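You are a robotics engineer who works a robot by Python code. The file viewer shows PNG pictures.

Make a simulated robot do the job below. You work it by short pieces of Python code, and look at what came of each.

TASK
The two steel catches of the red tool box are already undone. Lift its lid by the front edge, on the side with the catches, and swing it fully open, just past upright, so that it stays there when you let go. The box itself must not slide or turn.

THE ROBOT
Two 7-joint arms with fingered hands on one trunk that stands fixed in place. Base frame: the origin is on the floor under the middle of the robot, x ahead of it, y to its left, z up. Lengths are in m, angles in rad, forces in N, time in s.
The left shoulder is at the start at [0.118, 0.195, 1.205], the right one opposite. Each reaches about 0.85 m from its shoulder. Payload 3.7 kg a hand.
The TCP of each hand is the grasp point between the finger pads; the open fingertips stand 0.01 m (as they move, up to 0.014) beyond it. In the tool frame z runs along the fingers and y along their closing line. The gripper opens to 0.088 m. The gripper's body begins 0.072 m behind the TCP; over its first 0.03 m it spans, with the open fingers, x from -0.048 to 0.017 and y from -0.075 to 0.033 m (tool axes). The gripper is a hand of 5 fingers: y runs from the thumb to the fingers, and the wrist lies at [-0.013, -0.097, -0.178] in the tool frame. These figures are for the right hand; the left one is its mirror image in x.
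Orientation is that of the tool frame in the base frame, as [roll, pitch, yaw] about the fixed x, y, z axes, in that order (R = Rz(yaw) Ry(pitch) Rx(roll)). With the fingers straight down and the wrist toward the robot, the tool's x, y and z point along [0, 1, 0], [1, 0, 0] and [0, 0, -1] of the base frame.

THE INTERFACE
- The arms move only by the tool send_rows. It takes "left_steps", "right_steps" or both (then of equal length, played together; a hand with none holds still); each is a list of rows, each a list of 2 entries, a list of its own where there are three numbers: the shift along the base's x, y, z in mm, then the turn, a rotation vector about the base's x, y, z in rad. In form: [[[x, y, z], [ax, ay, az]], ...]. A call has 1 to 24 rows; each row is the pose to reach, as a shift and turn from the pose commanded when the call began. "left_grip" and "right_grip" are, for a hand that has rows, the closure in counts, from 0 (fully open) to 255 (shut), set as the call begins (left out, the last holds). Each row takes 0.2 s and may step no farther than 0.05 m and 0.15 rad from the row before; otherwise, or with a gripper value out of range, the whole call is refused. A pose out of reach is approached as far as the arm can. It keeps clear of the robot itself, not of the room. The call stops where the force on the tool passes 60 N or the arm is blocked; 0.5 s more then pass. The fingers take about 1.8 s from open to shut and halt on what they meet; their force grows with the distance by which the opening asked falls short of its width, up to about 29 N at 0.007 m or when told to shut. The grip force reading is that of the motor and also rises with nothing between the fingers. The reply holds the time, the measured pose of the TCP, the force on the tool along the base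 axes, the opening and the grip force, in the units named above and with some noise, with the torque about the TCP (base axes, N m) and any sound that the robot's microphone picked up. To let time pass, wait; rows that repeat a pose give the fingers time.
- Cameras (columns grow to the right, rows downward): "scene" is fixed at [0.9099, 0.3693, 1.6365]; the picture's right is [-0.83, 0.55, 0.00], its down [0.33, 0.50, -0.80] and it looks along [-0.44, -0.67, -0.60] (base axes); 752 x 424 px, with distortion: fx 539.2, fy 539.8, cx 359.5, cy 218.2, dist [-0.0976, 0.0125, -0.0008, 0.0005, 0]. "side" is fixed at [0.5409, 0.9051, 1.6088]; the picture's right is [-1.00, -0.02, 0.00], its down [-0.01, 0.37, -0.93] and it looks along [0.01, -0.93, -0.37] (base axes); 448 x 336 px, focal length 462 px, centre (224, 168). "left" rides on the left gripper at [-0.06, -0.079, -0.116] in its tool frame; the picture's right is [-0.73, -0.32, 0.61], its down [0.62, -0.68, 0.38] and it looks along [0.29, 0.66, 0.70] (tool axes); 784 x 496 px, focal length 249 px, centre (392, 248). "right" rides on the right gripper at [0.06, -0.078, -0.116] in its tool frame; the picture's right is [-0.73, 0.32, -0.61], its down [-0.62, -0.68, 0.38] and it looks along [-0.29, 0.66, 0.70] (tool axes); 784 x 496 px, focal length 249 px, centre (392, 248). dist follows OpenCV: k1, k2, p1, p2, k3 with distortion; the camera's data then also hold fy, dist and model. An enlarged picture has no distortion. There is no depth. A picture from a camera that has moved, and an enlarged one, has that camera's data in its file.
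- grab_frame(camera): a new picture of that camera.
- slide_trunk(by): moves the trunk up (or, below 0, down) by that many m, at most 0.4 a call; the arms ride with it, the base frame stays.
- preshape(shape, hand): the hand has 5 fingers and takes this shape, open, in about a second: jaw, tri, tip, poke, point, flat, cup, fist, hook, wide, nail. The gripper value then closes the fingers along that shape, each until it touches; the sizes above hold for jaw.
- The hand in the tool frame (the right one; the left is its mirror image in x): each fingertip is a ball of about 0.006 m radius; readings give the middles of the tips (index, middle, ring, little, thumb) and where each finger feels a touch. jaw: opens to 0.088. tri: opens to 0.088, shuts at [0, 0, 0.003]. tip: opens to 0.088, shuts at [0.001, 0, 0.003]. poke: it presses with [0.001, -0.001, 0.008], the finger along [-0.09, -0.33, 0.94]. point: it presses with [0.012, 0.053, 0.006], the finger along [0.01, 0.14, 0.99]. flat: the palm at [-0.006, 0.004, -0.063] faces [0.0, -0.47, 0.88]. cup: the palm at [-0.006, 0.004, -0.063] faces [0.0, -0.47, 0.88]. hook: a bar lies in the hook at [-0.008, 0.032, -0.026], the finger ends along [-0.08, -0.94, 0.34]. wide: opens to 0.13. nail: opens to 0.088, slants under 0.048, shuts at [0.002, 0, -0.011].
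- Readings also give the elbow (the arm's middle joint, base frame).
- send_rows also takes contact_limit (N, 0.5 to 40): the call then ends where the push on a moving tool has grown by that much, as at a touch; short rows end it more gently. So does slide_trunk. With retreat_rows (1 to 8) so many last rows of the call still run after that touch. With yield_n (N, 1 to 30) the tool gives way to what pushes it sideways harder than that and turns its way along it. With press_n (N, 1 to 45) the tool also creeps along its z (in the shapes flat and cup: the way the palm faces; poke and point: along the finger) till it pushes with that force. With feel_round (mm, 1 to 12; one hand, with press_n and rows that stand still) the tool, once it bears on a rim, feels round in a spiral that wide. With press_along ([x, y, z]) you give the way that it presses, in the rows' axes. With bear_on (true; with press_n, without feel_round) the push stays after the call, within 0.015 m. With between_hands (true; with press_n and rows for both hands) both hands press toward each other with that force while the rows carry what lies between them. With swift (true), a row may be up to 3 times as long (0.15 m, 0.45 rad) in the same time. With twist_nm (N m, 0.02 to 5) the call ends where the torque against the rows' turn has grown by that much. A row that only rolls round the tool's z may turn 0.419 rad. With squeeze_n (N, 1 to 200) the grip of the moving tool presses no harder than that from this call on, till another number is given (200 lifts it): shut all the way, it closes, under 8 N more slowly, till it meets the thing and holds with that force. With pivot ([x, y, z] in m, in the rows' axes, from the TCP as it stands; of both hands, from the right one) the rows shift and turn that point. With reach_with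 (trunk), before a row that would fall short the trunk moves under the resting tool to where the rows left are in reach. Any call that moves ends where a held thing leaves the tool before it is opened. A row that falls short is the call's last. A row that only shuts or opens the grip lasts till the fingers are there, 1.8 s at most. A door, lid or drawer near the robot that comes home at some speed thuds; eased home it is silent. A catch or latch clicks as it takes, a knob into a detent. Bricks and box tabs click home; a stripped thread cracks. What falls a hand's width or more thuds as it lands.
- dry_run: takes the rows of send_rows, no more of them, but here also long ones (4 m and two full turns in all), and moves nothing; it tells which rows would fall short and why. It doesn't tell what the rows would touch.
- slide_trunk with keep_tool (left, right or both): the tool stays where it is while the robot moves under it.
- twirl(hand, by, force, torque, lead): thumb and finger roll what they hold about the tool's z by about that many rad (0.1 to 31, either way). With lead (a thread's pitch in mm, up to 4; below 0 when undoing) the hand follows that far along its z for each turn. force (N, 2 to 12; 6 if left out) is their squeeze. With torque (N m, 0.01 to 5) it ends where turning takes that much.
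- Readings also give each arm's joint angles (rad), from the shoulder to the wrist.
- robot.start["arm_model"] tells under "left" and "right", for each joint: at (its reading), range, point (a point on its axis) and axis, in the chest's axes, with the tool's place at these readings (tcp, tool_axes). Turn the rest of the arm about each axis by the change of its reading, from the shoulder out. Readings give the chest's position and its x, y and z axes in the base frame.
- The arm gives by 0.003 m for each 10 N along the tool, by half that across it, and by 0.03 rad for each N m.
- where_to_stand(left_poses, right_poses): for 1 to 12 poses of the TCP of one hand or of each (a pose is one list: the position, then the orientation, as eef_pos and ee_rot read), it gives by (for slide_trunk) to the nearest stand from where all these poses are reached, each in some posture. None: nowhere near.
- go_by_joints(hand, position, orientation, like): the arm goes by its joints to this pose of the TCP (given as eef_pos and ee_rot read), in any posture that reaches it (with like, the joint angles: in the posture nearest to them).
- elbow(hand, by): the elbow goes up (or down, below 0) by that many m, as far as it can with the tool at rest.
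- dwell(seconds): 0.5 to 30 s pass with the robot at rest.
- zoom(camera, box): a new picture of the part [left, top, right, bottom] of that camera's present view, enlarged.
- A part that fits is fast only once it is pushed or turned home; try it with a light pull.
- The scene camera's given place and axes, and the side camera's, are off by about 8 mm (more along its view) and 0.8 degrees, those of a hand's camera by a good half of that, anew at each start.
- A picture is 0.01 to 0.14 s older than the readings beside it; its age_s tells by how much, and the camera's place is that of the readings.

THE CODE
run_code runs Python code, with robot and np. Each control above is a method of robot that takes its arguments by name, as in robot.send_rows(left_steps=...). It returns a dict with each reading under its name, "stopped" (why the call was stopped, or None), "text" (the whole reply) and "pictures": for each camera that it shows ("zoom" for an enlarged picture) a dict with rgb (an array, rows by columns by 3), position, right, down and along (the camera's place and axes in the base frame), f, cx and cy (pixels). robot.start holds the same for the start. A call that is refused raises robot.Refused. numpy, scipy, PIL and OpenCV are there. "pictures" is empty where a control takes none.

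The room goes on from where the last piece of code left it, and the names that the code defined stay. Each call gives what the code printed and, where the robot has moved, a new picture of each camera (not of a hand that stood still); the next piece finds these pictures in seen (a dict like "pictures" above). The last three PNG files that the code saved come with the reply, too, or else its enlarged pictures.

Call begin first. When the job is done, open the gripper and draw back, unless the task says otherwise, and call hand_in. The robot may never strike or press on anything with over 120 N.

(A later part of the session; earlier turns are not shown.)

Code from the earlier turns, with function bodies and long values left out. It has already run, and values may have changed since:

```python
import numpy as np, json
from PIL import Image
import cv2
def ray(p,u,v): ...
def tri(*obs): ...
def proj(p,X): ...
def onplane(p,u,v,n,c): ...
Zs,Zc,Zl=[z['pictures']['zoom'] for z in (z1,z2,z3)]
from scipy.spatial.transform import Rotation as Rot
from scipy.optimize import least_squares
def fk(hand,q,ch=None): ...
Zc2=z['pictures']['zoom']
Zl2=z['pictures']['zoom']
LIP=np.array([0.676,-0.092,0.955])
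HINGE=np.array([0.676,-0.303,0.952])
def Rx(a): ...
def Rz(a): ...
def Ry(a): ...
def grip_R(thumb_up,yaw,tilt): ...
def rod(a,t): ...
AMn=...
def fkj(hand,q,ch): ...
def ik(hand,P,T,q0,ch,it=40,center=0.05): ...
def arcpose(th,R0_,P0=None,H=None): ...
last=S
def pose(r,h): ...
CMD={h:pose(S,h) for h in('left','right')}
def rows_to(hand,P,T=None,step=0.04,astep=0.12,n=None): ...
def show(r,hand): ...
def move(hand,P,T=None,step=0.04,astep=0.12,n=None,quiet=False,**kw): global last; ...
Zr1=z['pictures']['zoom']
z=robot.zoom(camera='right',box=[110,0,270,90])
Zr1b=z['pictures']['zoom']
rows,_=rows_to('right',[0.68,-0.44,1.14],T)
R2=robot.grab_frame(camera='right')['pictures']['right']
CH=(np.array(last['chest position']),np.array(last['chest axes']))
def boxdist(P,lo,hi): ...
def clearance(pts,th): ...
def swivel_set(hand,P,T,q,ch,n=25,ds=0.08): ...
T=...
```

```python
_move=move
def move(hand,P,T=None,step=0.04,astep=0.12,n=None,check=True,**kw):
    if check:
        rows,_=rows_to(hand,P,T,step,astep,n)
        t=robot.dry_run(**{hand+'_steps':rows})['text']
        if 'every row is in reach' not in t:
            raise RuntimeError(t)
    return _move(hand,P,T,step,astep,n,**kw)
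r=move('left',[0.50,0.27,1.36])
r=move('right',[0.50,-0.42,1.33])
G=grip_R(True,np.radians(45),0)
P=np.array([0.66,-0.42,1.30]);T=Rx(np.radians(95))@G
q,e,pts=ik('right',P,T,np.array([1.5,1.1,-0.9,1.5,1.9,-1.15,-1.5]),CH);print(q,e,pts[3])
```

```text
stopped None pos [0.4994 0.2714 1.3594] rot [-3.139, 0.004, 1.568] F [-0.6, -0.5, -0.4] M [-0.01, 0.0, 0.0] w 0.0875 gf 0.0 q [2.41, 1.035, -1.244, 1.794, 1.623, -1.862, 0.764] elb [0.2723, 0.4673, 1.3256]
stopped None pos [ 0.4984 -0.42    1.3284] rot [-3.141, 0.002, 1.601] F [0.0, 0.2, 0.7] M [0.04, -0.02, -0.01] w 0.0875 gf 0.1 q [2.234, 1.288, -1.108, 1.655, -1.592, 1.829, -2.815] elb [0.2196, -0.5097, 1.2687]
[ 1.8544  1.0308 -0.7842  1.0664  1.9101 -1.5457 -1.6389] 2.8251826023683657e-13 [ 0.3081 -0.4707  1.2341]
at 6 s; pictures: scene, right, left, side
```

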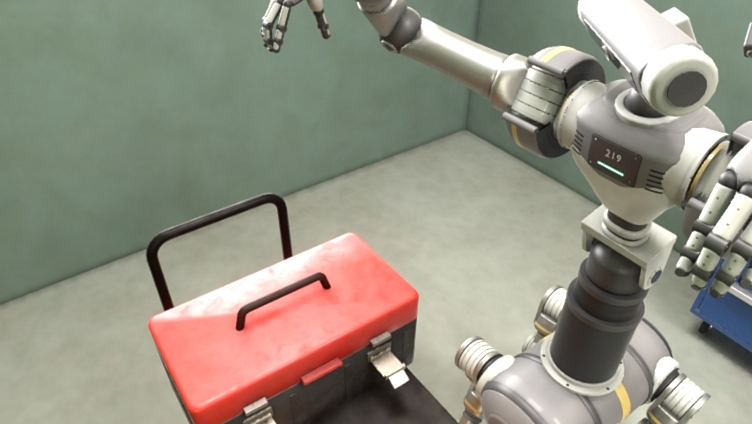

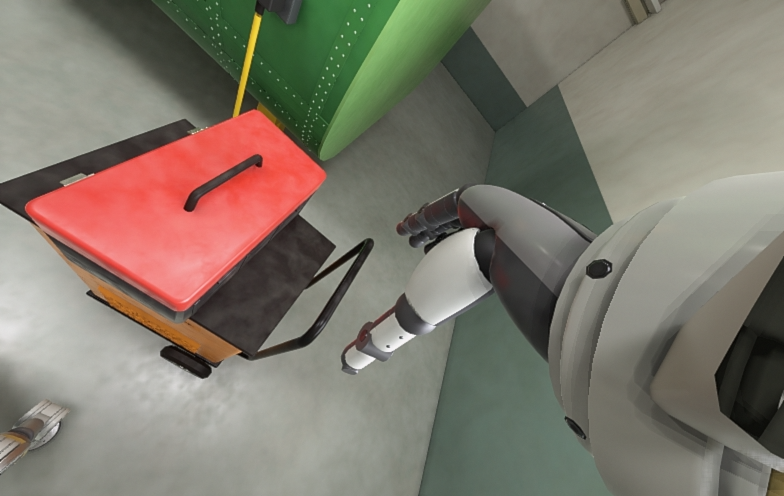

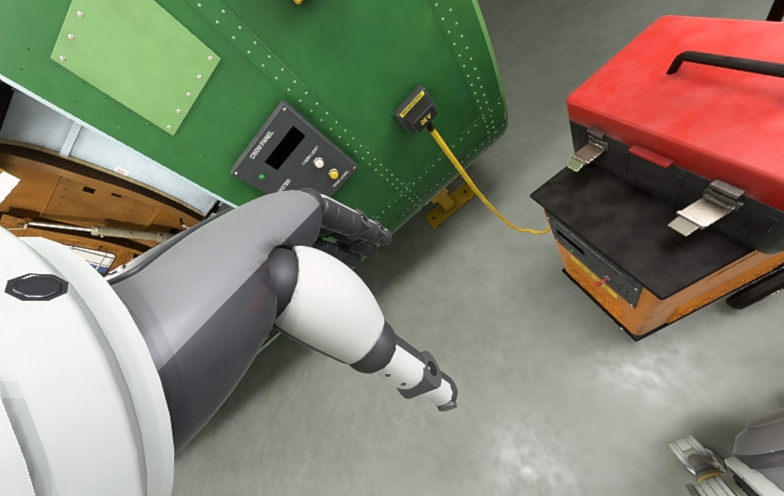

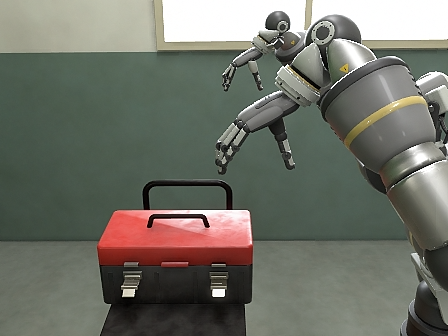

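```python
r=robot.go_by_joints(hand='right',position=list(P),orientation=list(Rot.from_matrix(T).as_euler('xyz')),like=list(q));last=r
show(r,'right');CMD['right']=(P.copy(),T.copy())
if not r['stopped']:
    r=move('right',[0.676,-0.36,1.13],Rx(np.radians(100))@G)
    print(r['chest position'])
    R2=robot.grab_frame(camera='right')['pictures']['right']
    print(proj(R2,[0.56,-0.303,0.952]),proj(R2,[0.80,-0.303,0.952]))
```

```text
stopped None pos [ 0.66   -0.42    1.3012] rot [3.02, 0.782, 3.055] F [0.0, -0.6, -0.1] M [-0.02, 0.01, 0.02] w 0.0875 gf 0.0 q [1.876, 1.038, -0.829, 1.056, 1.934, -1.534, -1.651] elb [0.3057, -0.4702, 1.2397]
stopped None pos [ 0.6762 -0.3598  1.1282] rot [2.898, 0.767, 2.966] F [0.8, -0.4, 0.0] M [0.02, 0.02, 0.02] w 0.0875 gf 0.1 q [1.344, 1.166, -0.796, 1.419, 2.091, -1.058, -1.716] elb [0.2609, -0.4914, 1.1584]
[0.0978, 0.0015, 1.2092]
[71.2038 62.6124] [264.7135 303.2183]
at 14 s; pictures: scene, right, side
```

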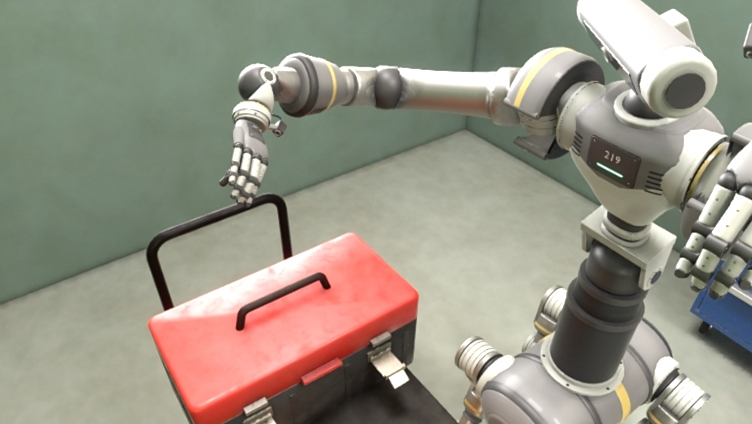

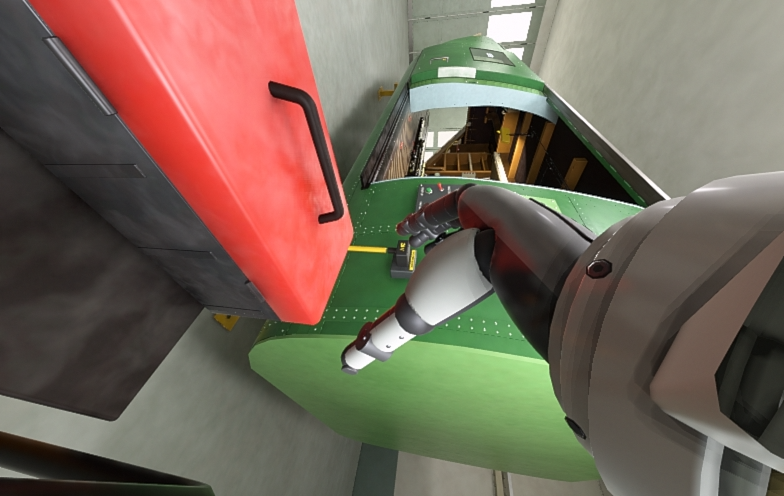

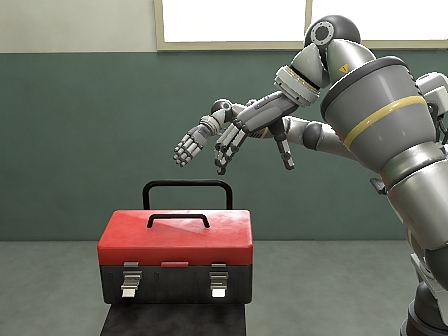

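```python
z=robot.zoom(camera='right',box=[0,20,190,140]);Zr2=z['pictures']['zoom'];Image.fromarray(Zr2['rgb']).save('z0.png')
z=robot.zoom(camera='right',box=[170,210,360,330]);Zr2b=z['pictures']['zoom'];Image.fromarray(Zr2b['rgb']).save('z1.png')
z=robot.zoom(camera='right',box=[190,70,440,230]);Zr2c=z['pictures']['zoom'];Image.fromarray(Zr2c['rgb']).save('z2.png')
r=robot.preshape(shape='tip',hand='right');print(r['right_fingertips'],r['right_width'])
for g in (120,160,190,210,230,255,170):
    r=robot.send_rows(right_steps=[[[0,0,0],[0,0,0]]]*2,right_grip=g);print(g,r['right_width'],r['right_gripper_force'],r['right_fingertips'])
```

```text
[[-0.0003, 0.0473, 0.0027], [-0.0071, -0.0024, -0.035], [-0.021, -0.006, -0.0428], [-0.0299, -0.0068, -0.0479], [0.0005, -0.0497, 0.0014]] 0.0861
120 0.0458 0.0 [[0.0002, 0.0292, 0.0025], [-0.0078, -0.0032, -0.0395], [-0.0209, -0.0059, -0.0463], [-0.0309, -0.0077, -0.0515], [0.0, -0.0304, 0.0026]]
160 0.0332 0.1 [[-0.0003, 0.0217, 0.0026], [-0.0068, -0.0034, -0.0392], [-0.0211, -0.0059, -0.0468], [-0.0305, -0.0074, -0.0526], [0.0006, -0.0228, 0.0019]]
190 0.0209 0.1 [[-0.0002, 0.0175, 0.0027], [-0.0071, -0.0035, -0.0397], [-0.0211, -0.006, -0.0459], [-0.03, -0.0068, -0.0513], [-0.0001, -0.0171, 0.0029]]
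210 0.0152 0.1 [[-0.0003, 0.0145, 0.003], [-0.0071, -0.003, -0.0395], [-0.0216, -0.0059, -0.0466], [-0.0312, -0.0074, -0.0518], [-0.0002, -0.0146, 0.003]]
230 0.0089 0.0 [[0.0015, 0.0069, 0.003], [-0.0065, -0.003, -0.0406], [-0.0216, -0.0059, -0.0466], [-0.0312, -0.0074, -0.0518], [0.0002, -0.0071, 0.0011]]
255 0.0001 29.0 [[0.0038, -0.013, -0.006], [-0.0076, -0.0021, -0.0426], [-0.0217, -0.0064, -0.049], [-0.0296, -0.0069, -0.0543], [-0.0053, 0.0079, -0.0031]]
170 0.0308 0.1 [[0.001, 0.0197, 0.003], [-0.0079, -0.0027, -0.0399], [-0.0213, -0.006, -0.0455], [-0.0298, -0.0071, -0.052], [0.0002, -0.0216, 0.0025]]
at 23 s; pictures: scene, right, side, z0.png, z1.png, z2.png
```

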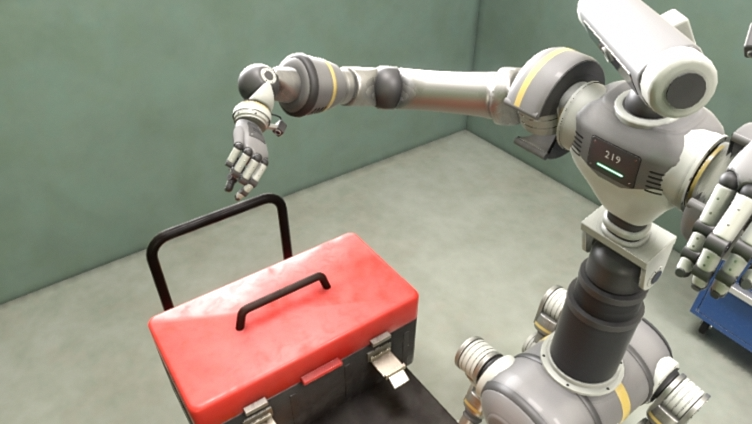

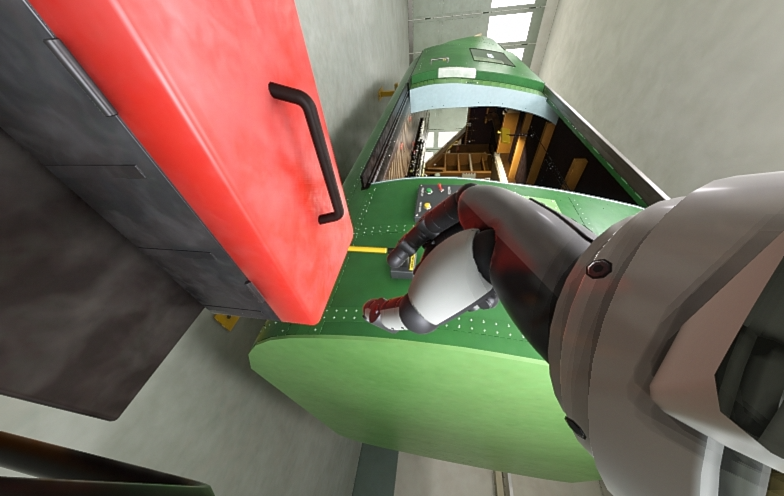

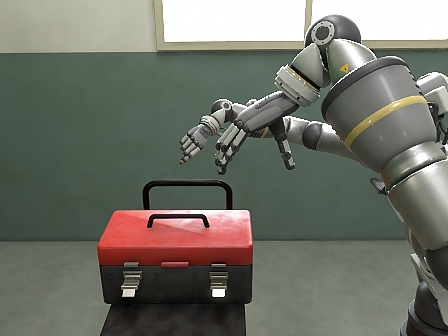

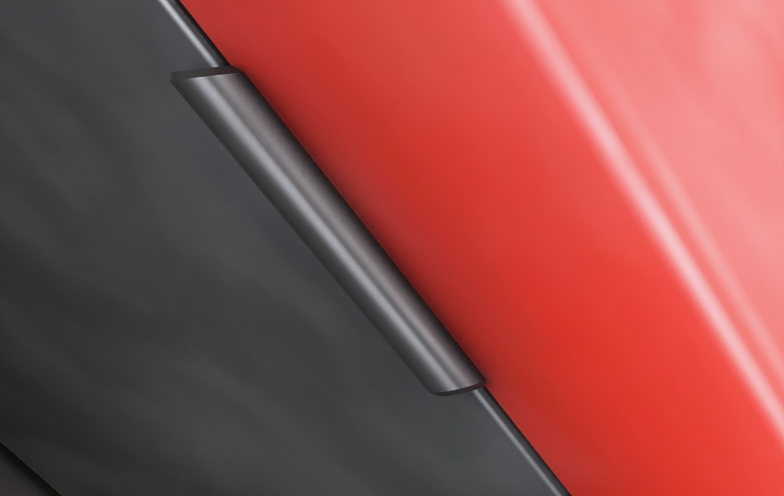

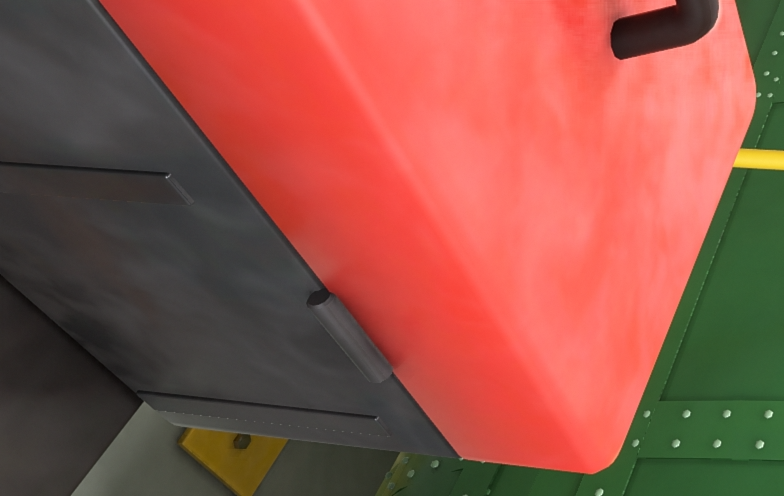

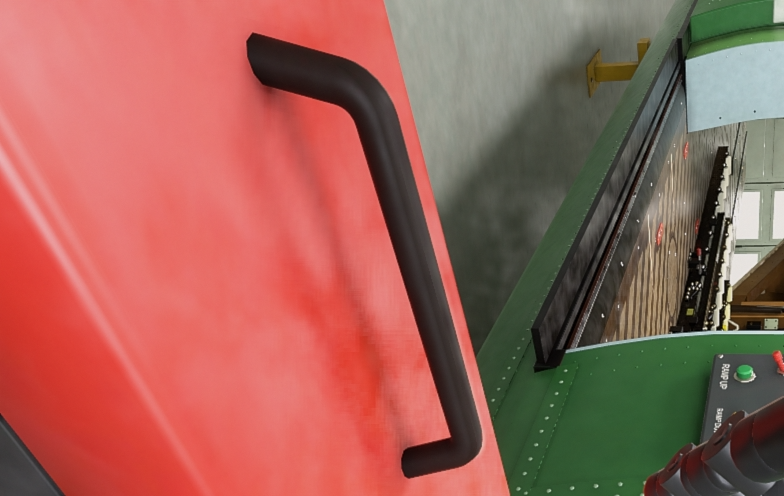

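```python
print('hinge near a',tri((Zr1,290,326),(Zr2,207,73)))
print('hinge near b',tri((Zr1,365,282),(Zr2,459,388)))
print('hinge far a',tri((Zr1,608,139),(Zr2b,318,298)))
print('hinge far b',tri((Zr1,643,118),(Zr2b,381,374)))
print('foot near',tri((Zr1b,130,268),(Zr2c,258,58)))
print('foot far',tri((Zr1b,667,173),(Zr2c,408,463)))
for th in (75,50,25):
    P,T=arcpose(np.radians(th),G,P0=LIP+[0,0.05,0])
    r=move('right',P,T,step=0.03,astep=0.1)
    CH=(np.array(r['chest position']),np.array(r['chest axes']))
    print(th,clearance(fkj('right',r['right_joint angles'],CH)[2],np.radians(th)))
```

```text
hinge near a (array([ 0.549 , -0.3141,  0.965 ]), array([0.0015, 0.0015]))
hinge near b (array([ 0.5828, -0.3152,  0.9667]), array([0.0013, 0.0013]))
hinge far a (array([ 0.7211, -0.3279,  0.9893]), array([0.0015, 0.0015]))
hinge far b (array([ 0.7477, -0.3298,  0.9933]), array([0.0022, 0.0022]))
foot near (array([ 0.5949, -0.2192,  1.0141]), array([0.001, 0.001]))
foot far (array([ 0.7289, -0.2265,  1.0209]), array([0.003, 0.003]))
stopped None pos [ 0.675  -0.2385  1.2053] rot [-2.778, 0.755, -2.894] F [-0.8, -0.1, 0.0] M [-0.01, -0.01, 0.0] w 0.0316 gf 0.1 q [1.74, 0.937, -0.998, 1.662, 1.531, -1.297, -1.223] elb [0.3358, -0.4497, 1.2074]
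75 0.1388118617750404
stopped None pos [ 0.6746 -0.1375  1.1554] rot [-2.27, 0.574, -2.568] F [-0.8, -0.3, -0.5] M [0.02, -0.02, -0.01] w 0.0316 gf 0.0 q [1.829, 0.644, -1.255, 1.735, 1.168, -1.506, -1.035] elb [0.4026, -0.3728, 1.2205]
50 0.12855619606540652
stopped None pos [ 0.6763 -0.0681  1.0649] rot [-1.885, 0.303, -2.406] F [-0.6, -0.3, -0.6] M [0.02, -0.03, 0.04] w 0.0316 gf 0.0 q [1.806, 0.323, -1.559, 1.609, 0.904, -1.67, -0.965] elb [0.443, -0.2711, 1.2042]
25 0.1164817481150595
at 27 s; pictures: scene, right, side
```

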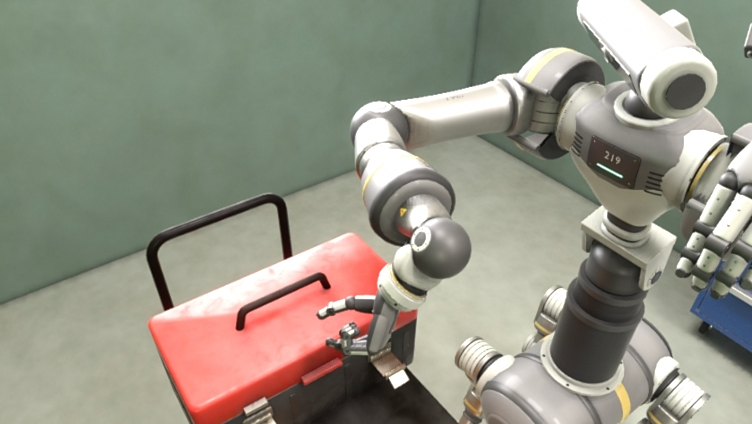

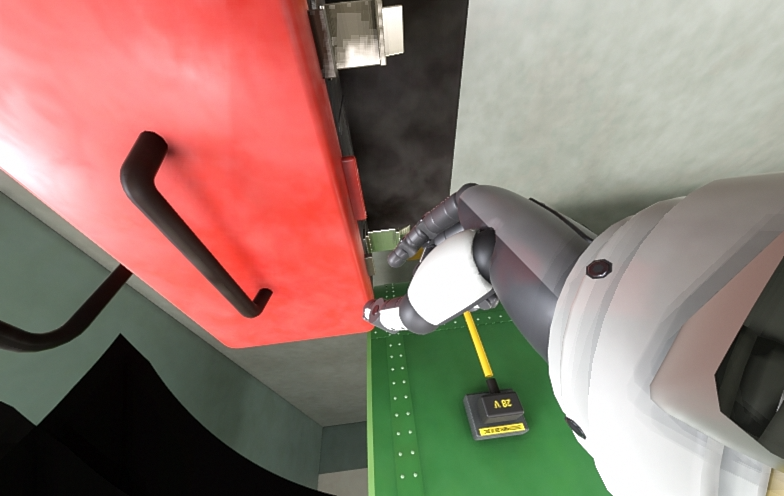

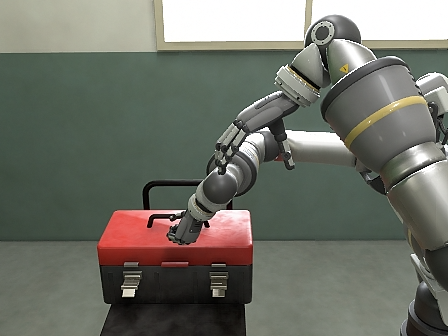

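```python
R3=seen['right']
z=robot.zoom(camera='right',box=[280,140,440,240]);Zr3=z['pictures']['zoom'];Image.fromarray(Zr3['rgb']).save('z0.png')
z=robot.zoom(camera='right',box=[40,115,380,330]);Zr3b=z['pictures']['zoom'];Image.fromarray(Zr3b['rgb']).save('z1.png')
r=move('right',LIP+[0,0.05,0.0],G,step=0.02,astep=0.08)
CH=(np.array(r['chest position']),np.array(r['chest axes']))
print(clearance(fkj('right',r['right_joint angles'],CH)[2],0))
R4=robot.grab_frame(camera='right')['pictures']['right']
a=proj(R4,LIP);print(a)
z=robot.zoom(camera='right',box=[int(a[0]-120),int(a[1]-76),int(a[0]+120),int(a[1]+76)]);Zr4=z['pictures']['zoom'];Image.fromarray(Zr4['rgb']).save('z2.png')
```

```text
stopped None pos [ 0.6757 -0.0434  0.954 ] rot [-1.568, 0.001, -2.358] F [0.7, 0.2, 0.8] M [0.0, -0.02, -0.01] w 0.0316 gf 0.1 q [1.655, 0.038, -1.847, 1.29, 0.703, -1.754, -1.014] elb [0.4481, -0.1798, 1.1487]
0.10260975153775168
[317.9295 276.98  ]
at 29 s; pictures: scene, right, side, z0.png, z1.png, z2.png
```

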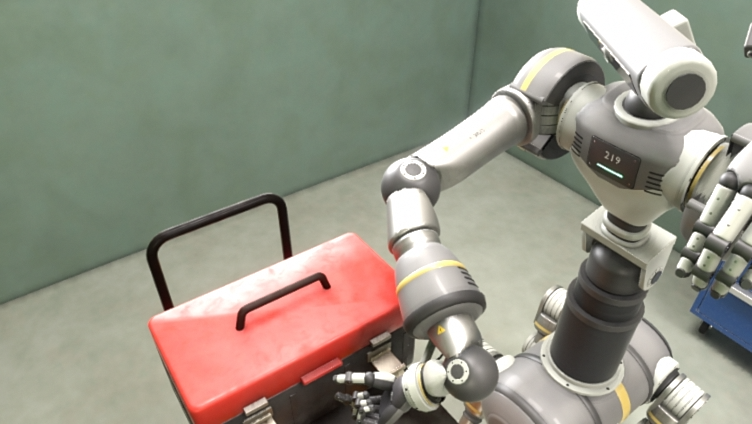

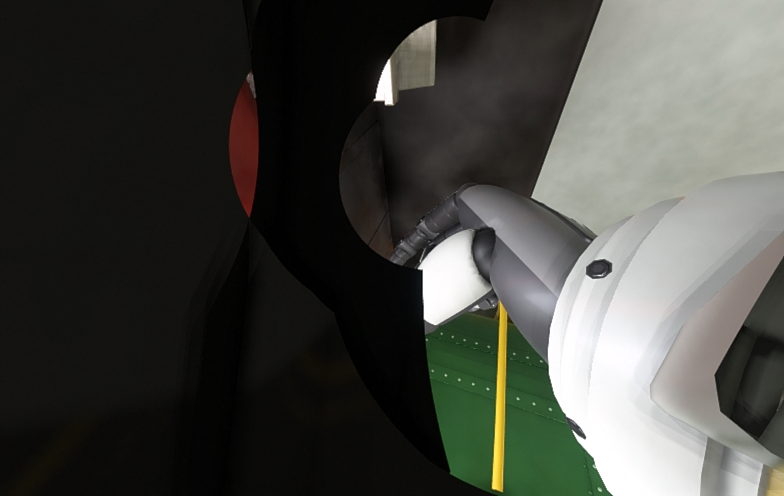

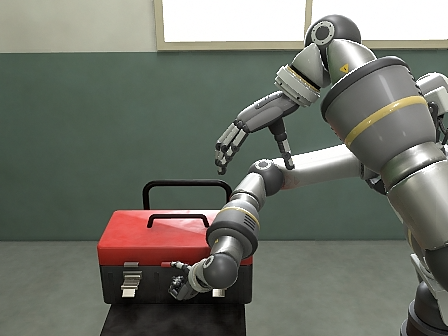

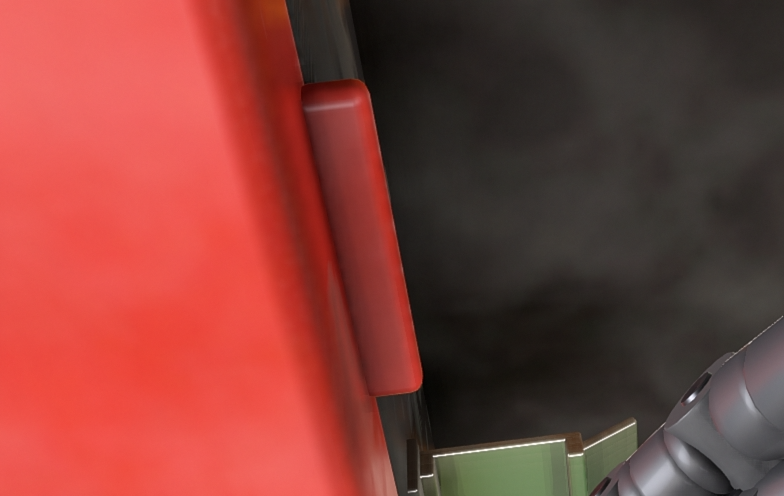

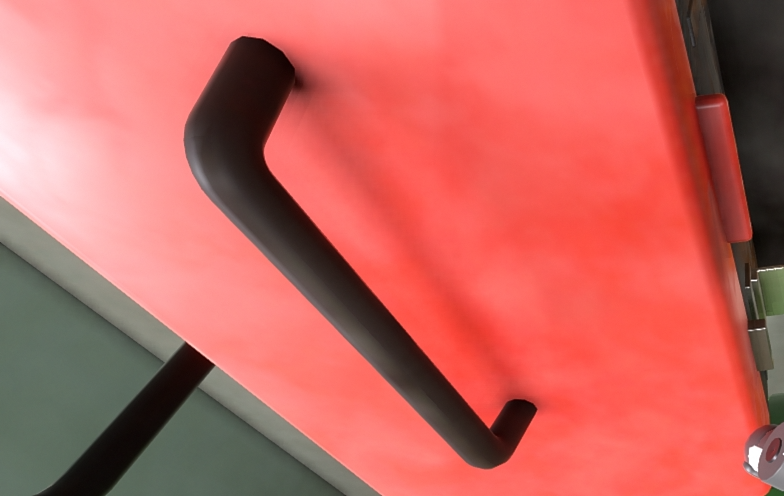

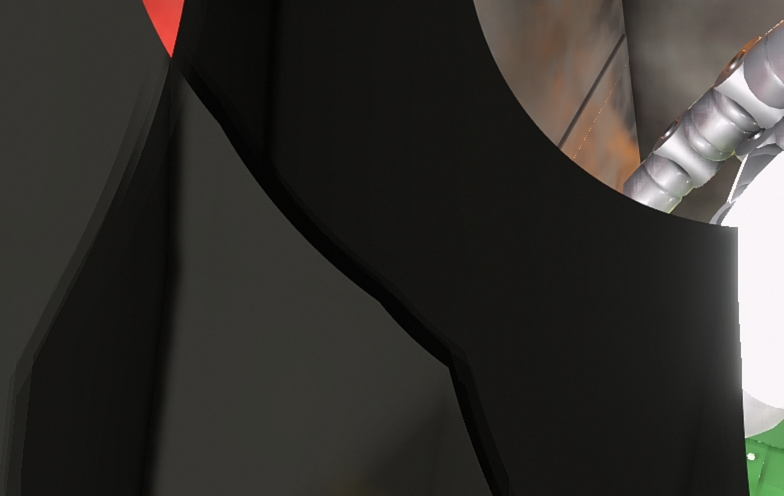

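```python
def camclr(P,T,pts):
    c=P+T@np.array([0.06,-0.078,-0.116]);a,b=pts[3],pts[5]
    s=np.clip((c-a)@(b-a)/((b-a)@(b-a)),0,1);return np.linalg.norm(c-a-s*(b-a))
p,t,pts,J=fkj('right',last['right_joint angles'],CH);print('cam-forearm now',camclr(p,t,pts))
P,T=arcpose(np.radians(25),G,P0=LIP+[0,0.05,0])
r=move('right',P,T,step=0.03,astep=0.1)
CH=(np.array(r['chest position']),np.array(r['chest axes']))
p,t,pts,J=fkj('right',last['right_joint angles'],CH);print('cam-forearm at 25',camclr(p,t,pts))
r=robot.slide_trunk(by=0.10,keep_tool='both');last=r;print(r['text'])
```

```text
cam-forearm now 0.05434874748142051
stopped None pos [ 0.6764 -0.0682  1.0659] rot [-1.892, 0.307, -2.401] F [0.3, -0.6, -1.2] M [0.0, 0.01, -0.03] w 0.0316 gf 0.0 q [1.791, 0.328, -1.543, 1.613, 0.895, -1.674, -0.972] elb [0.4422, -0.2763, 1.2046]
cam-forearm at 25 0.06000864709776999
clock: 32.7
left_eef_pos: [0.5005, 0.2719, 1.3594]
left_ee_rot: [-3.139, 0.002, 1.57]
left_wrist_force: [0.5, -0.1, 0.2]
left_wrist_torque: [0.02, -0.01, 0.0]
left_width: 0.0875
left_gripper_force: 0.1
left_shape: jaw
left_fingertips: [[-0.0057, 0.049, 0.0025], [0.0087, 0.0497, 0.0025], [0.0229, 0.0499, 0.0002], [0.0357, 0.0482, -0.0163], [-0.0004, -0.0503, 0.0008]]
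left_joint angles: [2.096, 1.108, -1.456, 1.894, 1.503, -1.574, 0.782]
left_elbow: [0.2145, 0.4808, 1.3945]
right_eef_pos: [0.6745, -0.0673, 1.0648]
right_ee_rot: [-1.89, 0.305, -2.402]
right_wrist_force: [-0.2, -0.5, -1.1]
right_wrist_torque: [0.01, 0.01, -0.01]
right_width: 0.0316
right_gripper_force: 0.1
right_shape: tip
right_fingertips: [[0.0003, 0.0218, 0.0025], [-0.0078, -0.0036, -0.0388], [-0.0213, -0.006, -0.0455], [-0.0298, -0.0071, -0.052], [0.0002, -0.0216, 0.0025]]
right_joint angles: [1.485, 0.218, -1.7, 1.278, 0.824, -1.384, -1.011]
right_elbow: [0.3876, -0.2371, 1.2684]
trunk travel left (down, up): [-0.325, 0.09]
chest position: [0.0396, 0.0001, 1.3087]
chest axes: [[0.9995, 0.0, -0.0306], [0.0, 1.0, 0.0], [0.0306, 0.0, 0.9995]]
at 33 s; pictures: scene, right, side
```

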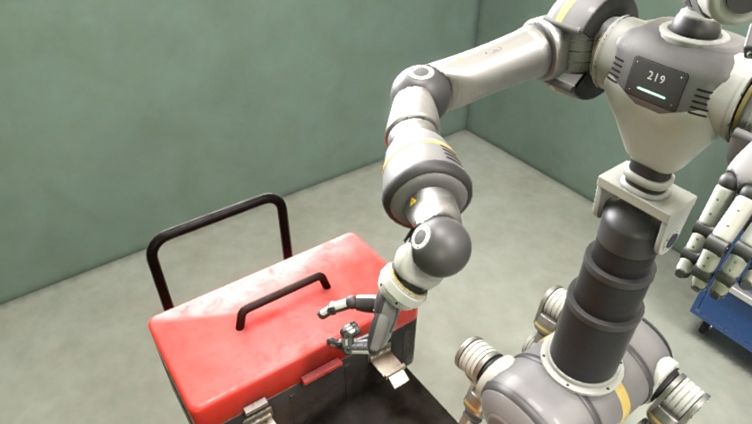

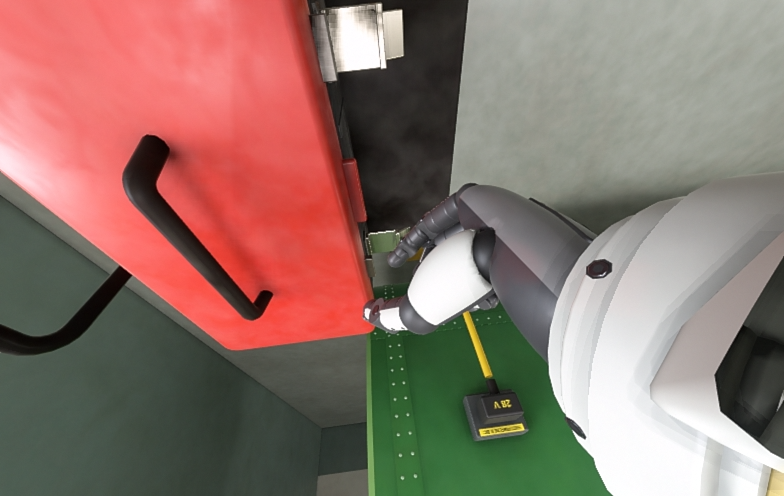

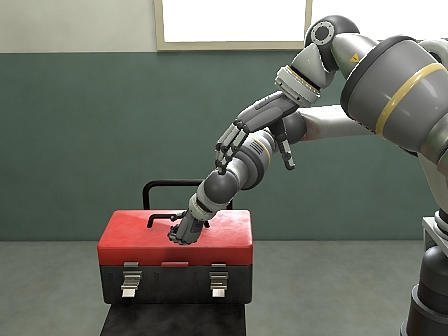

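```python
CH=(np.array(last['chest position']),np.array(last['chest axes']))
for yaw in (45,52,60):
    R_=grip_R(True,np.radians(yaw),0);q=np.array(last['right_joint angles'])
    for th,off in ((0,0.03),(0,0),(30,0),(60,0),(90,0),(110,0),(110,0.05)):
        P,T=arcpose(np.radians(th),R_,P0=LIP+[0,off,0])
        q,e,pts=ik('right',P,T,q,CH,it=20)
        print(yaw,th,off,round(e,4),q.round(2),'elbow',pts[3].round(2),'clr',round(clearance(pts,np.radians(th)),3),'cam',round(camclr(P,T,pts),3))
# bundle adjustment
obs={
'footF':[('side',Zs,156,127),('scene',Zc,285,227),('left',Zl,420,137),('right',Zr1b,666,174),('right',Zr2c,408,463),('right',Zr3b,522,408)],
'footN':[('side',Zs,286,127),('scene',Zc,452,147),('left',Zl,598,216),('right',Zr1b,130,266),('right',Zr2c,258,58),('right',Zr3b,263,62)],
'hNa':[('right',Zr1,290,326),('right',Zr2,207,73)],
'hNb':[('right',Zr1,365,282),('right',Zr2,459,388)],
'hFa':[('right',Zr1,608,139),('right',Zr2b,318,298)],
'hFb':[('right',Zr1,643,118),('right',Zr2b,381,374)],
'lipRootN':[('scene',Zc2,476,96),('left',Zl2,460,324),('right',Zr3,303,100)],
'lipRootF':[('scene',Zc2,195,248),('left',Zl2,224,159),('right',Zr3,369,395)],
}
z=robot.zoom(camera='scene',box=[270,285,400,400]);Zc3=z['pictures']['zoom'];Image.fromarray(Zc3['rgb']).save('z0.png')
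z=robot.zoom(camera='side',box=[140,215,220,275]);Zs3=z['pictures']['zoom'];Image.fromarray(Zs3['rgb']).save('z1.png')
z=robot.zoom(camera='right',box=[320,225,480,335]);Zr5=z['pictures']['zoom'];Image.fromarray(Zr5['rgb']).save('z2.png')
r5=z
p,t=pose(last,'right')
for i in (0,4):
    X=p+t@np.array(last['right_fingertips'][i]);print(i,X,proj(Zc3,X),proj(Zs3,X),proj(Zr5,X))
```

```text
45 0 0.03 0.0 [ 1.18 -0.11 -1.7   0.7   0.41 -1.42 -1.22] elbow [ 0.36 -0.13  1.17] clr 0.125 cam 0.077
45 0 0 0.0 [ 1.13 -0.   -1.59  0.83  0.3  -1.46 -1.25] elbow [ 0.36 -0.16  1.16] clr 0.102 cam 0.075
45 30 0 0.0 [ 1.26  0.38 -1.34  1.4   0.63 -1.44 -1.18] elbow [ 0.36 -0.29  1.21] clr 0.106 cam 0.075
45 60 0 0.0 [ 1.27  0.72 -1.08  1.55  1.09 -1.19 -1.28] elbow [ 0.32 -0.39  1.23] clr 0.122 cam 0.087
45 90 0 0.0 [ 1.09  0.91 -0.75  1.33  1.71 -1.06 -1.68] elbow [ 0.26 -0.44  1.22] clr 0.127 cam 0.093
45 110 0 0.0 [ 0.97  0.81 -0.38  0.95  1.93 -1.27 -1.97] elbow [ 0.27 -0.43  1.19] clr 0.114 cam 0.09
45 110 0.05 0.0 [ 1.06  0.79 -0.3   0.9   1.83 -1.38 -1.91] elbow [ 0.28 -0.43  1.21] clr 0.145 cam 0.086
52 0 0.03 0.0 [ 1.18 -0.01 -1.72  0.89  0.38 -1.41 -1.23] elbow [ 0.36 -0.16  1.17] clr 0.112 cam 0.078
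52 0 0 0.0 [ 1.13  0.09 -1.6   1.    0.27 -1.43 -1.29] elbow [ 0.36 -0.2   1.16] clr 0.092 cam 0.076
52 30 0 0.0 [ 1.23  0.44 -1.34  1.49  0.58 -1.37 -1.23] elbow [ 0.35 -0.31  1.2 ] clr 0.098 cam 0.08
52 60 0 0.0 [ 1.22  0.77 -1.07  1.62  1.04 -1.09 -1.31] elbow [ 0.3  -0.41  1.23] clr 0.114 cam 0.091
52 90 0 0.0 [ 1.02  0.95 -0.74  1.41  1.74 -0.92 -1.75] elbow [ 0.25 -0.45  1.21] clr 0.12 cam 0.096
52 110 0 0.0 [ 0.85  0.82 -0.29  1.06  1.95 -1.16 -2.03] elbow [ 0.25 -0.43  1.17] clr 0.105 cam 0.094
52 110 0.05 0.0 [ 0.94  0.79 -0.19  1.02  1.83 -1.29 -1.95] elbow [ 0.27 -0.43  1.19] clr 0.135 cam 0.09
60 0 0.03 0.0 [ 1.19  0.09 -1.74  1.06  0.34 -1.36 -1.27] elbow [ 0.36 -0.2   1.17] clr 0.1 cam 0.081
60 0 0 0.0 [ 1.12  0.18 -1.6   1.14  0.23 -1.38 -1.34] elbow [ 0.35 -0.23  1.15] clr 0.081 cam 0.08
60 30 0 0.0 [ 1.19  0.5  -1.33  1.57  0.52 -1.27 -1.29] elbow [ 0.34 -0.33  1.19] clr 0.089 cam 0.085
60 60 0 0.0 [ 1.17  0.82 -1.07  1.68  1.   -0.95 -1.36] elbow [ 0.29 -0.42  1.22] clr 0.103 cam 0.095
60 90 0 0.0 [ 0.95  0.99 -0.73  1.47  1.78 -0.76 -1.86] elbow [ 0.23 -0.46  1.21] clr 0.108 cam 0.097
60 110 0 0.0 [ 0.74  0.8  -0.19  1.15  1.96 -1.06 -2.12] elbow [ 0.24 -0.43  1.15] clr 0.092 cam 0.096
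60 110 0.05 0.0 [ 0.82  0.76 -0.07  1.13  1.81 -1.19 -2.02] elbow [ 0.25 -0.42  1.16] clr 0.121 cam 0.094
0 [ 0.676  -0.0598  1.0442] [357.3311 238.5662] [189.3795 127.1533] [373.3854 191.2065]
4 [ 0.6762 -0.0782  1.0836] [328.8032 138.856 ] [190.4141  25.3414] [262.2958 454.0281]
at 33 s; pictures: z0.png, z1.png, z2.png
```

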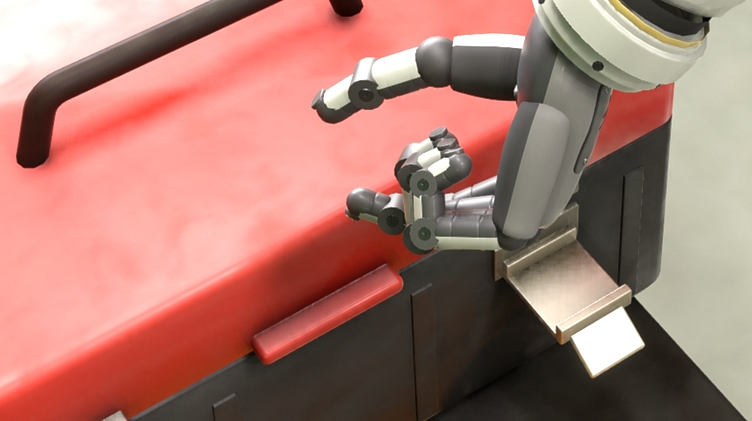

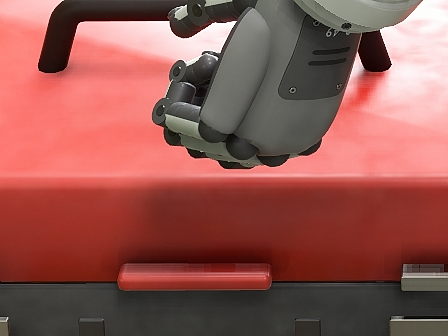

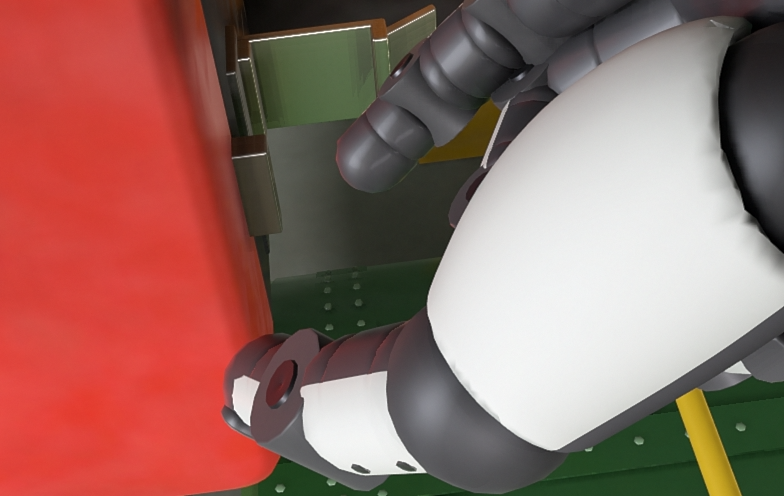

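```python
p,t=pose(last,'right');ft=[p+t@np.array(f) for f in last['right_fingertips']]
known=[('scene',Zc3,359,201,ft[0],0.0015),('scene',Zc3,329,107,ft[4],0.0015),('side',Zs3,186,21,ft[4],0.002),('side',Zs3,170,113,ft[0],0.003),('right',Zr5,372,157,ft[0],0.001),('right',Zr5,260,372,ft[4],0.0015)]
obs['lipRootN'].append(('side',Zs3,270,264));obs['lipRootF'].append(('side',Zs3,121,264))
obs['footF'].append(('side',Zs3,52,66));obs['footF'].append(('scene',Zc3,32,158))
cams=['scene','side','left','right']
def corr(cam,p,e):
    A=np.c_[p['right'],p['down'],p['along']];q=dict(p)
    q['position']=np.array(p['position'])+A@e[:3];B=A@Rot.from_rotvec(e[3:]).as_matrix()
    q['right'],q['down'],q['along']=B.T;return q
def BA(verbose=True):
    names=list(obs);X0=np.array([tri(*[o[1:] for o in obs[n]])[0] for n in names])
    def un(x):return {c:x[6*i:6*i+6] for i,c in enumerate(cams)},dict(zip(names,x[24:].reshape(-1,3)))
    def rr(c,p,u,v,X,E):
        q=corr(c,p,E[c]);d=(X-q['position'])@q['along'];return (proj(q,X)-[u,v])/p['f']*d,d
    def f(x):
        E,X=un(x);out=[]
        for c in cams:
            s=1 if c in('scene','side') else 0.6
            out+=list(E[c][:3]/(s*np.array([0.005,0.005,0.008])))+list(E[c][3:]/(s*0.01))
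        for n in names:
            for c,p,u,v in obs[n]:
                e,d=rr(c,p,u,v,X[n],E);out+=list(e/(0.0008+0.002*d*(c in('left','right'))))
        for c,p,u,v,K,s in known:out+=list(rr(c,p,u,v,K,E)[0]/s)
        hs=[X[n] for n in('hNa','hNb','hFa','hFb')];ax=X['footF']-X['footN'];ax=ax/np.linalg.norm(ax);nrm=np.cross([0,0,1],ax)
        for h in hs[1:]:out+=[(h-hs[0])[2]/0.0005,(h-hs[0])@nrm/0.0007]
        out+=[(X['footF']-X['footN'])[2]/0.0005,(X['lipRootF']-X['lipRootN'])[2]/0.0005,(X['lipRootF']-X['lipRootN'])@nrm/0.0005]
        fm=(X['footF']+X['footN'])/2
        out+=[(np.mean(hs,0)-fm)@ax/0.001,((X['lipRootF']+X['lipRootN'])/2-fm)@ax/0.001]
        return np.array(out)
    s=least_squares(f,np.r_[np.zeros(24),X0.ravel()],loss='soft_l1',x_scale=0.001)
    E,X=un(s.x)
    if verbose:
        print('rms',np.sqrt(np.mean(s.fun**2)),'max',np.abs(s.fun).max())
        for c in cams:print(c,E[c])
        for n in names:print(n,X[n])
    return E,X
E,X=BA()
G=grip_R(True,np.radians(48),0)
r=move('right',LIP+[0,0.03,0.0],G,step=0.015,astep=0.06)
```

```text
rms 0.6059749695375178 max 2.440859524108381
scene [ 0.0013  0.0032  0.0002 -0.0133 -0.0002  0.0129]
side [ 0.002   0.0004 -0.0004 -0.002   0.0001  0.0012]
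left [-0.0005  0.002   0.0063 -0.0019 -0.0035  0.004 ]
right [ 0.0005  0.0049 -0.0083 -0.0029 -0.0032 -0.0146]
footF [ 0.7592 -0.1987  0.9935]
footN [ 0.6003 -0.1997  0.9937]
hNa [ 0.5489 -0.3066  0.9394]
hNb [ 0.5877 -0.3063  0.9394]
hFa [ 0.772  -0.3053  0.9393]
hFb [ 0.8116 -0.3049  0.9393]
lipRootN [ 0.6455 -0.0952  0.9494]
lipRootF [ 0.7129 -0.0948  0.9494]
stopped None pos [ 0.6748 -0.062   0.9562] rot [-1.567, 0.003, -2.301] F [-0.8, 0.7, 0.3] M [0.0, -0.02, -0.01] w 0.0316 gf 0.0 q [1.258, -0.075, -1.902, 0.81, 0.574, -1.388, -1.14] elb [0.365, -0.1424, 1.1879]
at 35 s; pictures: scene, right, side
```

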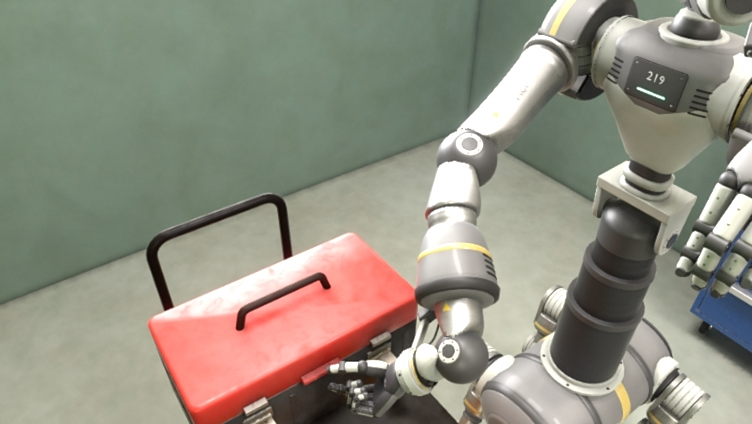

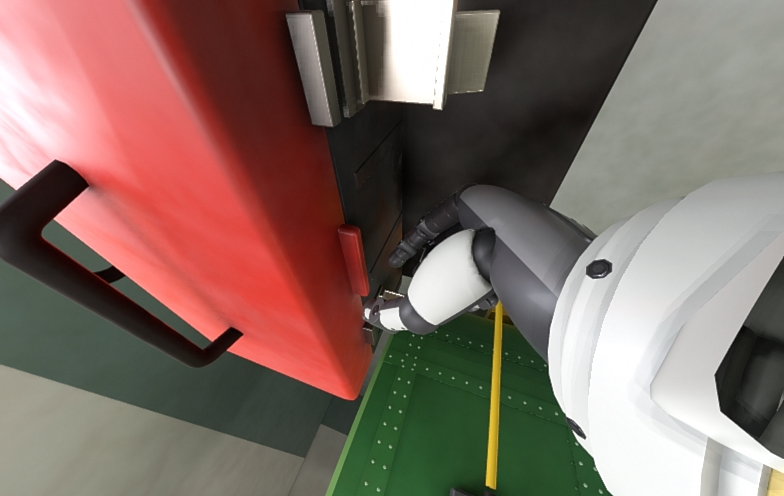

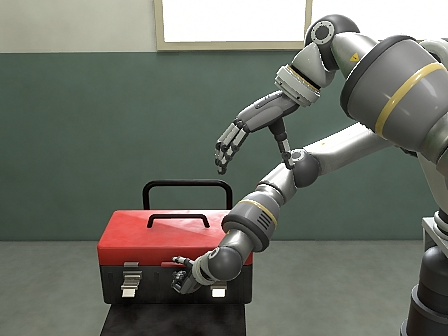

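```python
z=robot.zoom(camera='scene',box=[285,340,385,410]);Zc4=z['pictures']['zoom'];Image.fromarray(Zc4['rgb']).save('z0.png')
z=robot.zoom(camera='side',box=[145,243,209,291]);Zs4=z['pictures']['zoom'];Image.fromarray(Zs4['rgb']).save('z1.png')
z=robot.zoom(camera='right',box=[280,215,470,335]);Zr6=z['pictures']['zoom'];Image.fromarray(Zr6['rgb']).save('z2.png')
R6=seen['right']
p,t=pose(last,'right');ft=[p+t@np.array(f) for f in last['right_fingertips']]
for n,Q in (('index',ft[0]),('thumb',ft[4]),('rootN',X['lipRootN']),('rootF',X['lipRootF'])):
    print(n,Q,proj(corr('scene',Zc4,E['scene']),Q),proj(corr('side',Zs4,E['side']),Q),proj(corr('right',Zr6,E['right']),Q))
for n in('footN','footF'):print(n,proj(corr('right',R6,E['right']),X[n]))
```

```text
index [ 0.6766 -0.0639  0.9344] [359.4224 277.1199] [209.0556 218.5086] [474.3166 190.6004]
thumb [ 0.6764 -0.0638  0.9778] [352.8882 173.1225] [204.4181 114.6177] [374.107  410.5784]
rootN [ 0.6455 -0.0952  0.9494] [394.8845 104.4088] [302.5474 134.0666] [232.9982  71.6996]
rootF [ 0.7129 -0.0948  0.9494] [174.6592 225.4081] [117.4678 133.3634] [299.3416 332.7119]
footN [ 68.5412 172.9844]
footF [235.772  331.8642]
at 35 s; pictures: z0.png, z1.png, z2.png
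```

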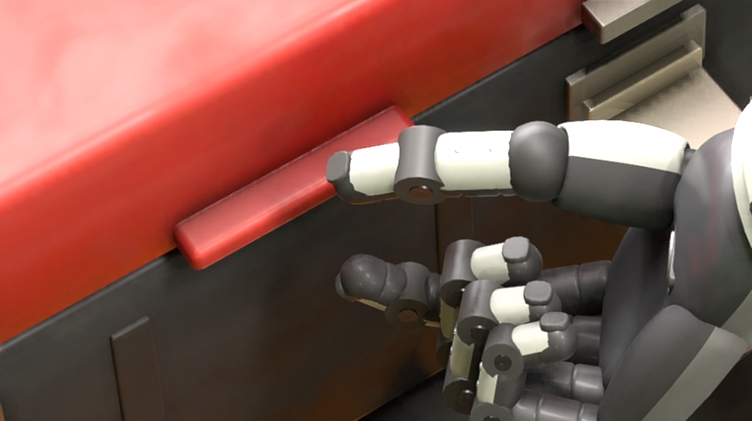

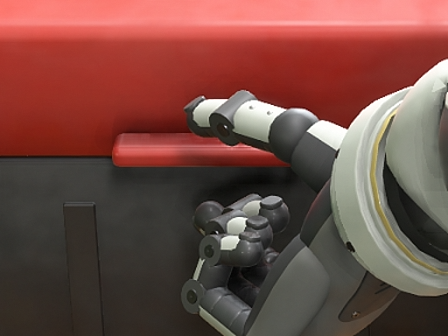

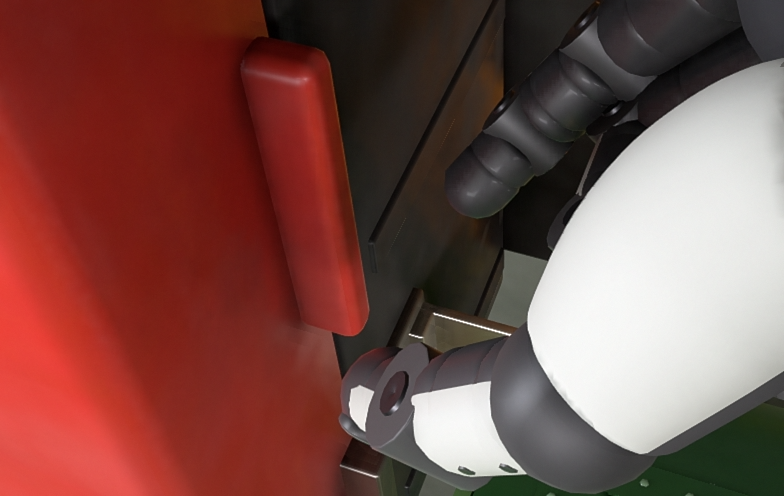

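```python
known+=[('scene',Zc4,362,277,ft[0],0.001),('scene',Zc4,353,176,ft[4],0.0012),('side',Zs4,208,217,ft[0],0.001),('side',Zs4,204,118,ft[4],0.0012),('right',Zr6,478,185,ft[0],0.0007),('right',Zr6,376,390,ft[4],0.0015)]
obs['lipRootN']+=[('right',Zr6,242,72),('scene',Zc4,394,105)];obs['lipRootF']+=[('right',Zr6,302,323),('scene',Zc4,175,226),('side',Zs4,117,133)]
obs['footN'].append(('right',R6,71,174));obs['footF'].append(('right',R6,235,332))
E,X=BA()
def overlay(c,p,segs,name):
    q=corr(c,p,E[c]);im=p['rgb'].copy()
    for a,b in segs:
        cv2.line(im,tuple(int(v*16) for v in proj(q,a)),tuple(int(v*16) for v in proj(q,b)),(0,255,255),1,cv2.LINE_AA,4)
    Image.fromarray(im).save(name)
def boxsegs(lo,hi):
    import itertools
    C=list(itertools.product(*zip(lo,hi)));return [(np.array(a),np.array(b)) for a,b in itertools.combinations(C,2) if sum(x!=y for x,y in zip(a,b))==1]
m=(X['lipRootF']+X['lipRootN'])/2
sg=boxsegs([m[0]-0.035,m[1],m[2]-0.008],[m[0]+0.035,m[1]+0.012,m[2]])
overlay('scene',Zc2,sg,'z0.png');overlay('right',Zr3,sg,'z1.png');overlay('right',Zr6,sg,'z2.png')
```

```text
rms 0.5970920691126015 max 2.1492459761446874
scene [ 0.0018  0.003  -0.0005 -0.0133 -0.0006  0.0149]
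side [ 0.0025  0.0008 -0.0016 -0.0013 -0.0002  0.0016]
left [-0.0006  0.0019  0.0061 -0.0013 -0.0036  0.0042]
right [-0.0002  0.0054 -0.0093 -0.0038 -0.0009 -0.012 ]
footF [ 0.7594 -0.1992  0.9938]
footN [ 0.6004 -0.1999  0.994 ]
hNa [ 0.5487 -0.3068  0.9392]
hNb [ 0.5875 -0.3066  0.9392]
hFa [ 0.7721 -0.3059  0.9392]
hFb [ 0.8118 -0.3056  0.9392]
lipRootN [ 0.6458 -0.0954  0.9495]
lipRootF [ 0.7131 -0.0951  0.9494]
at 35 s; pictures: z0.png, z1.png, z2.png
```

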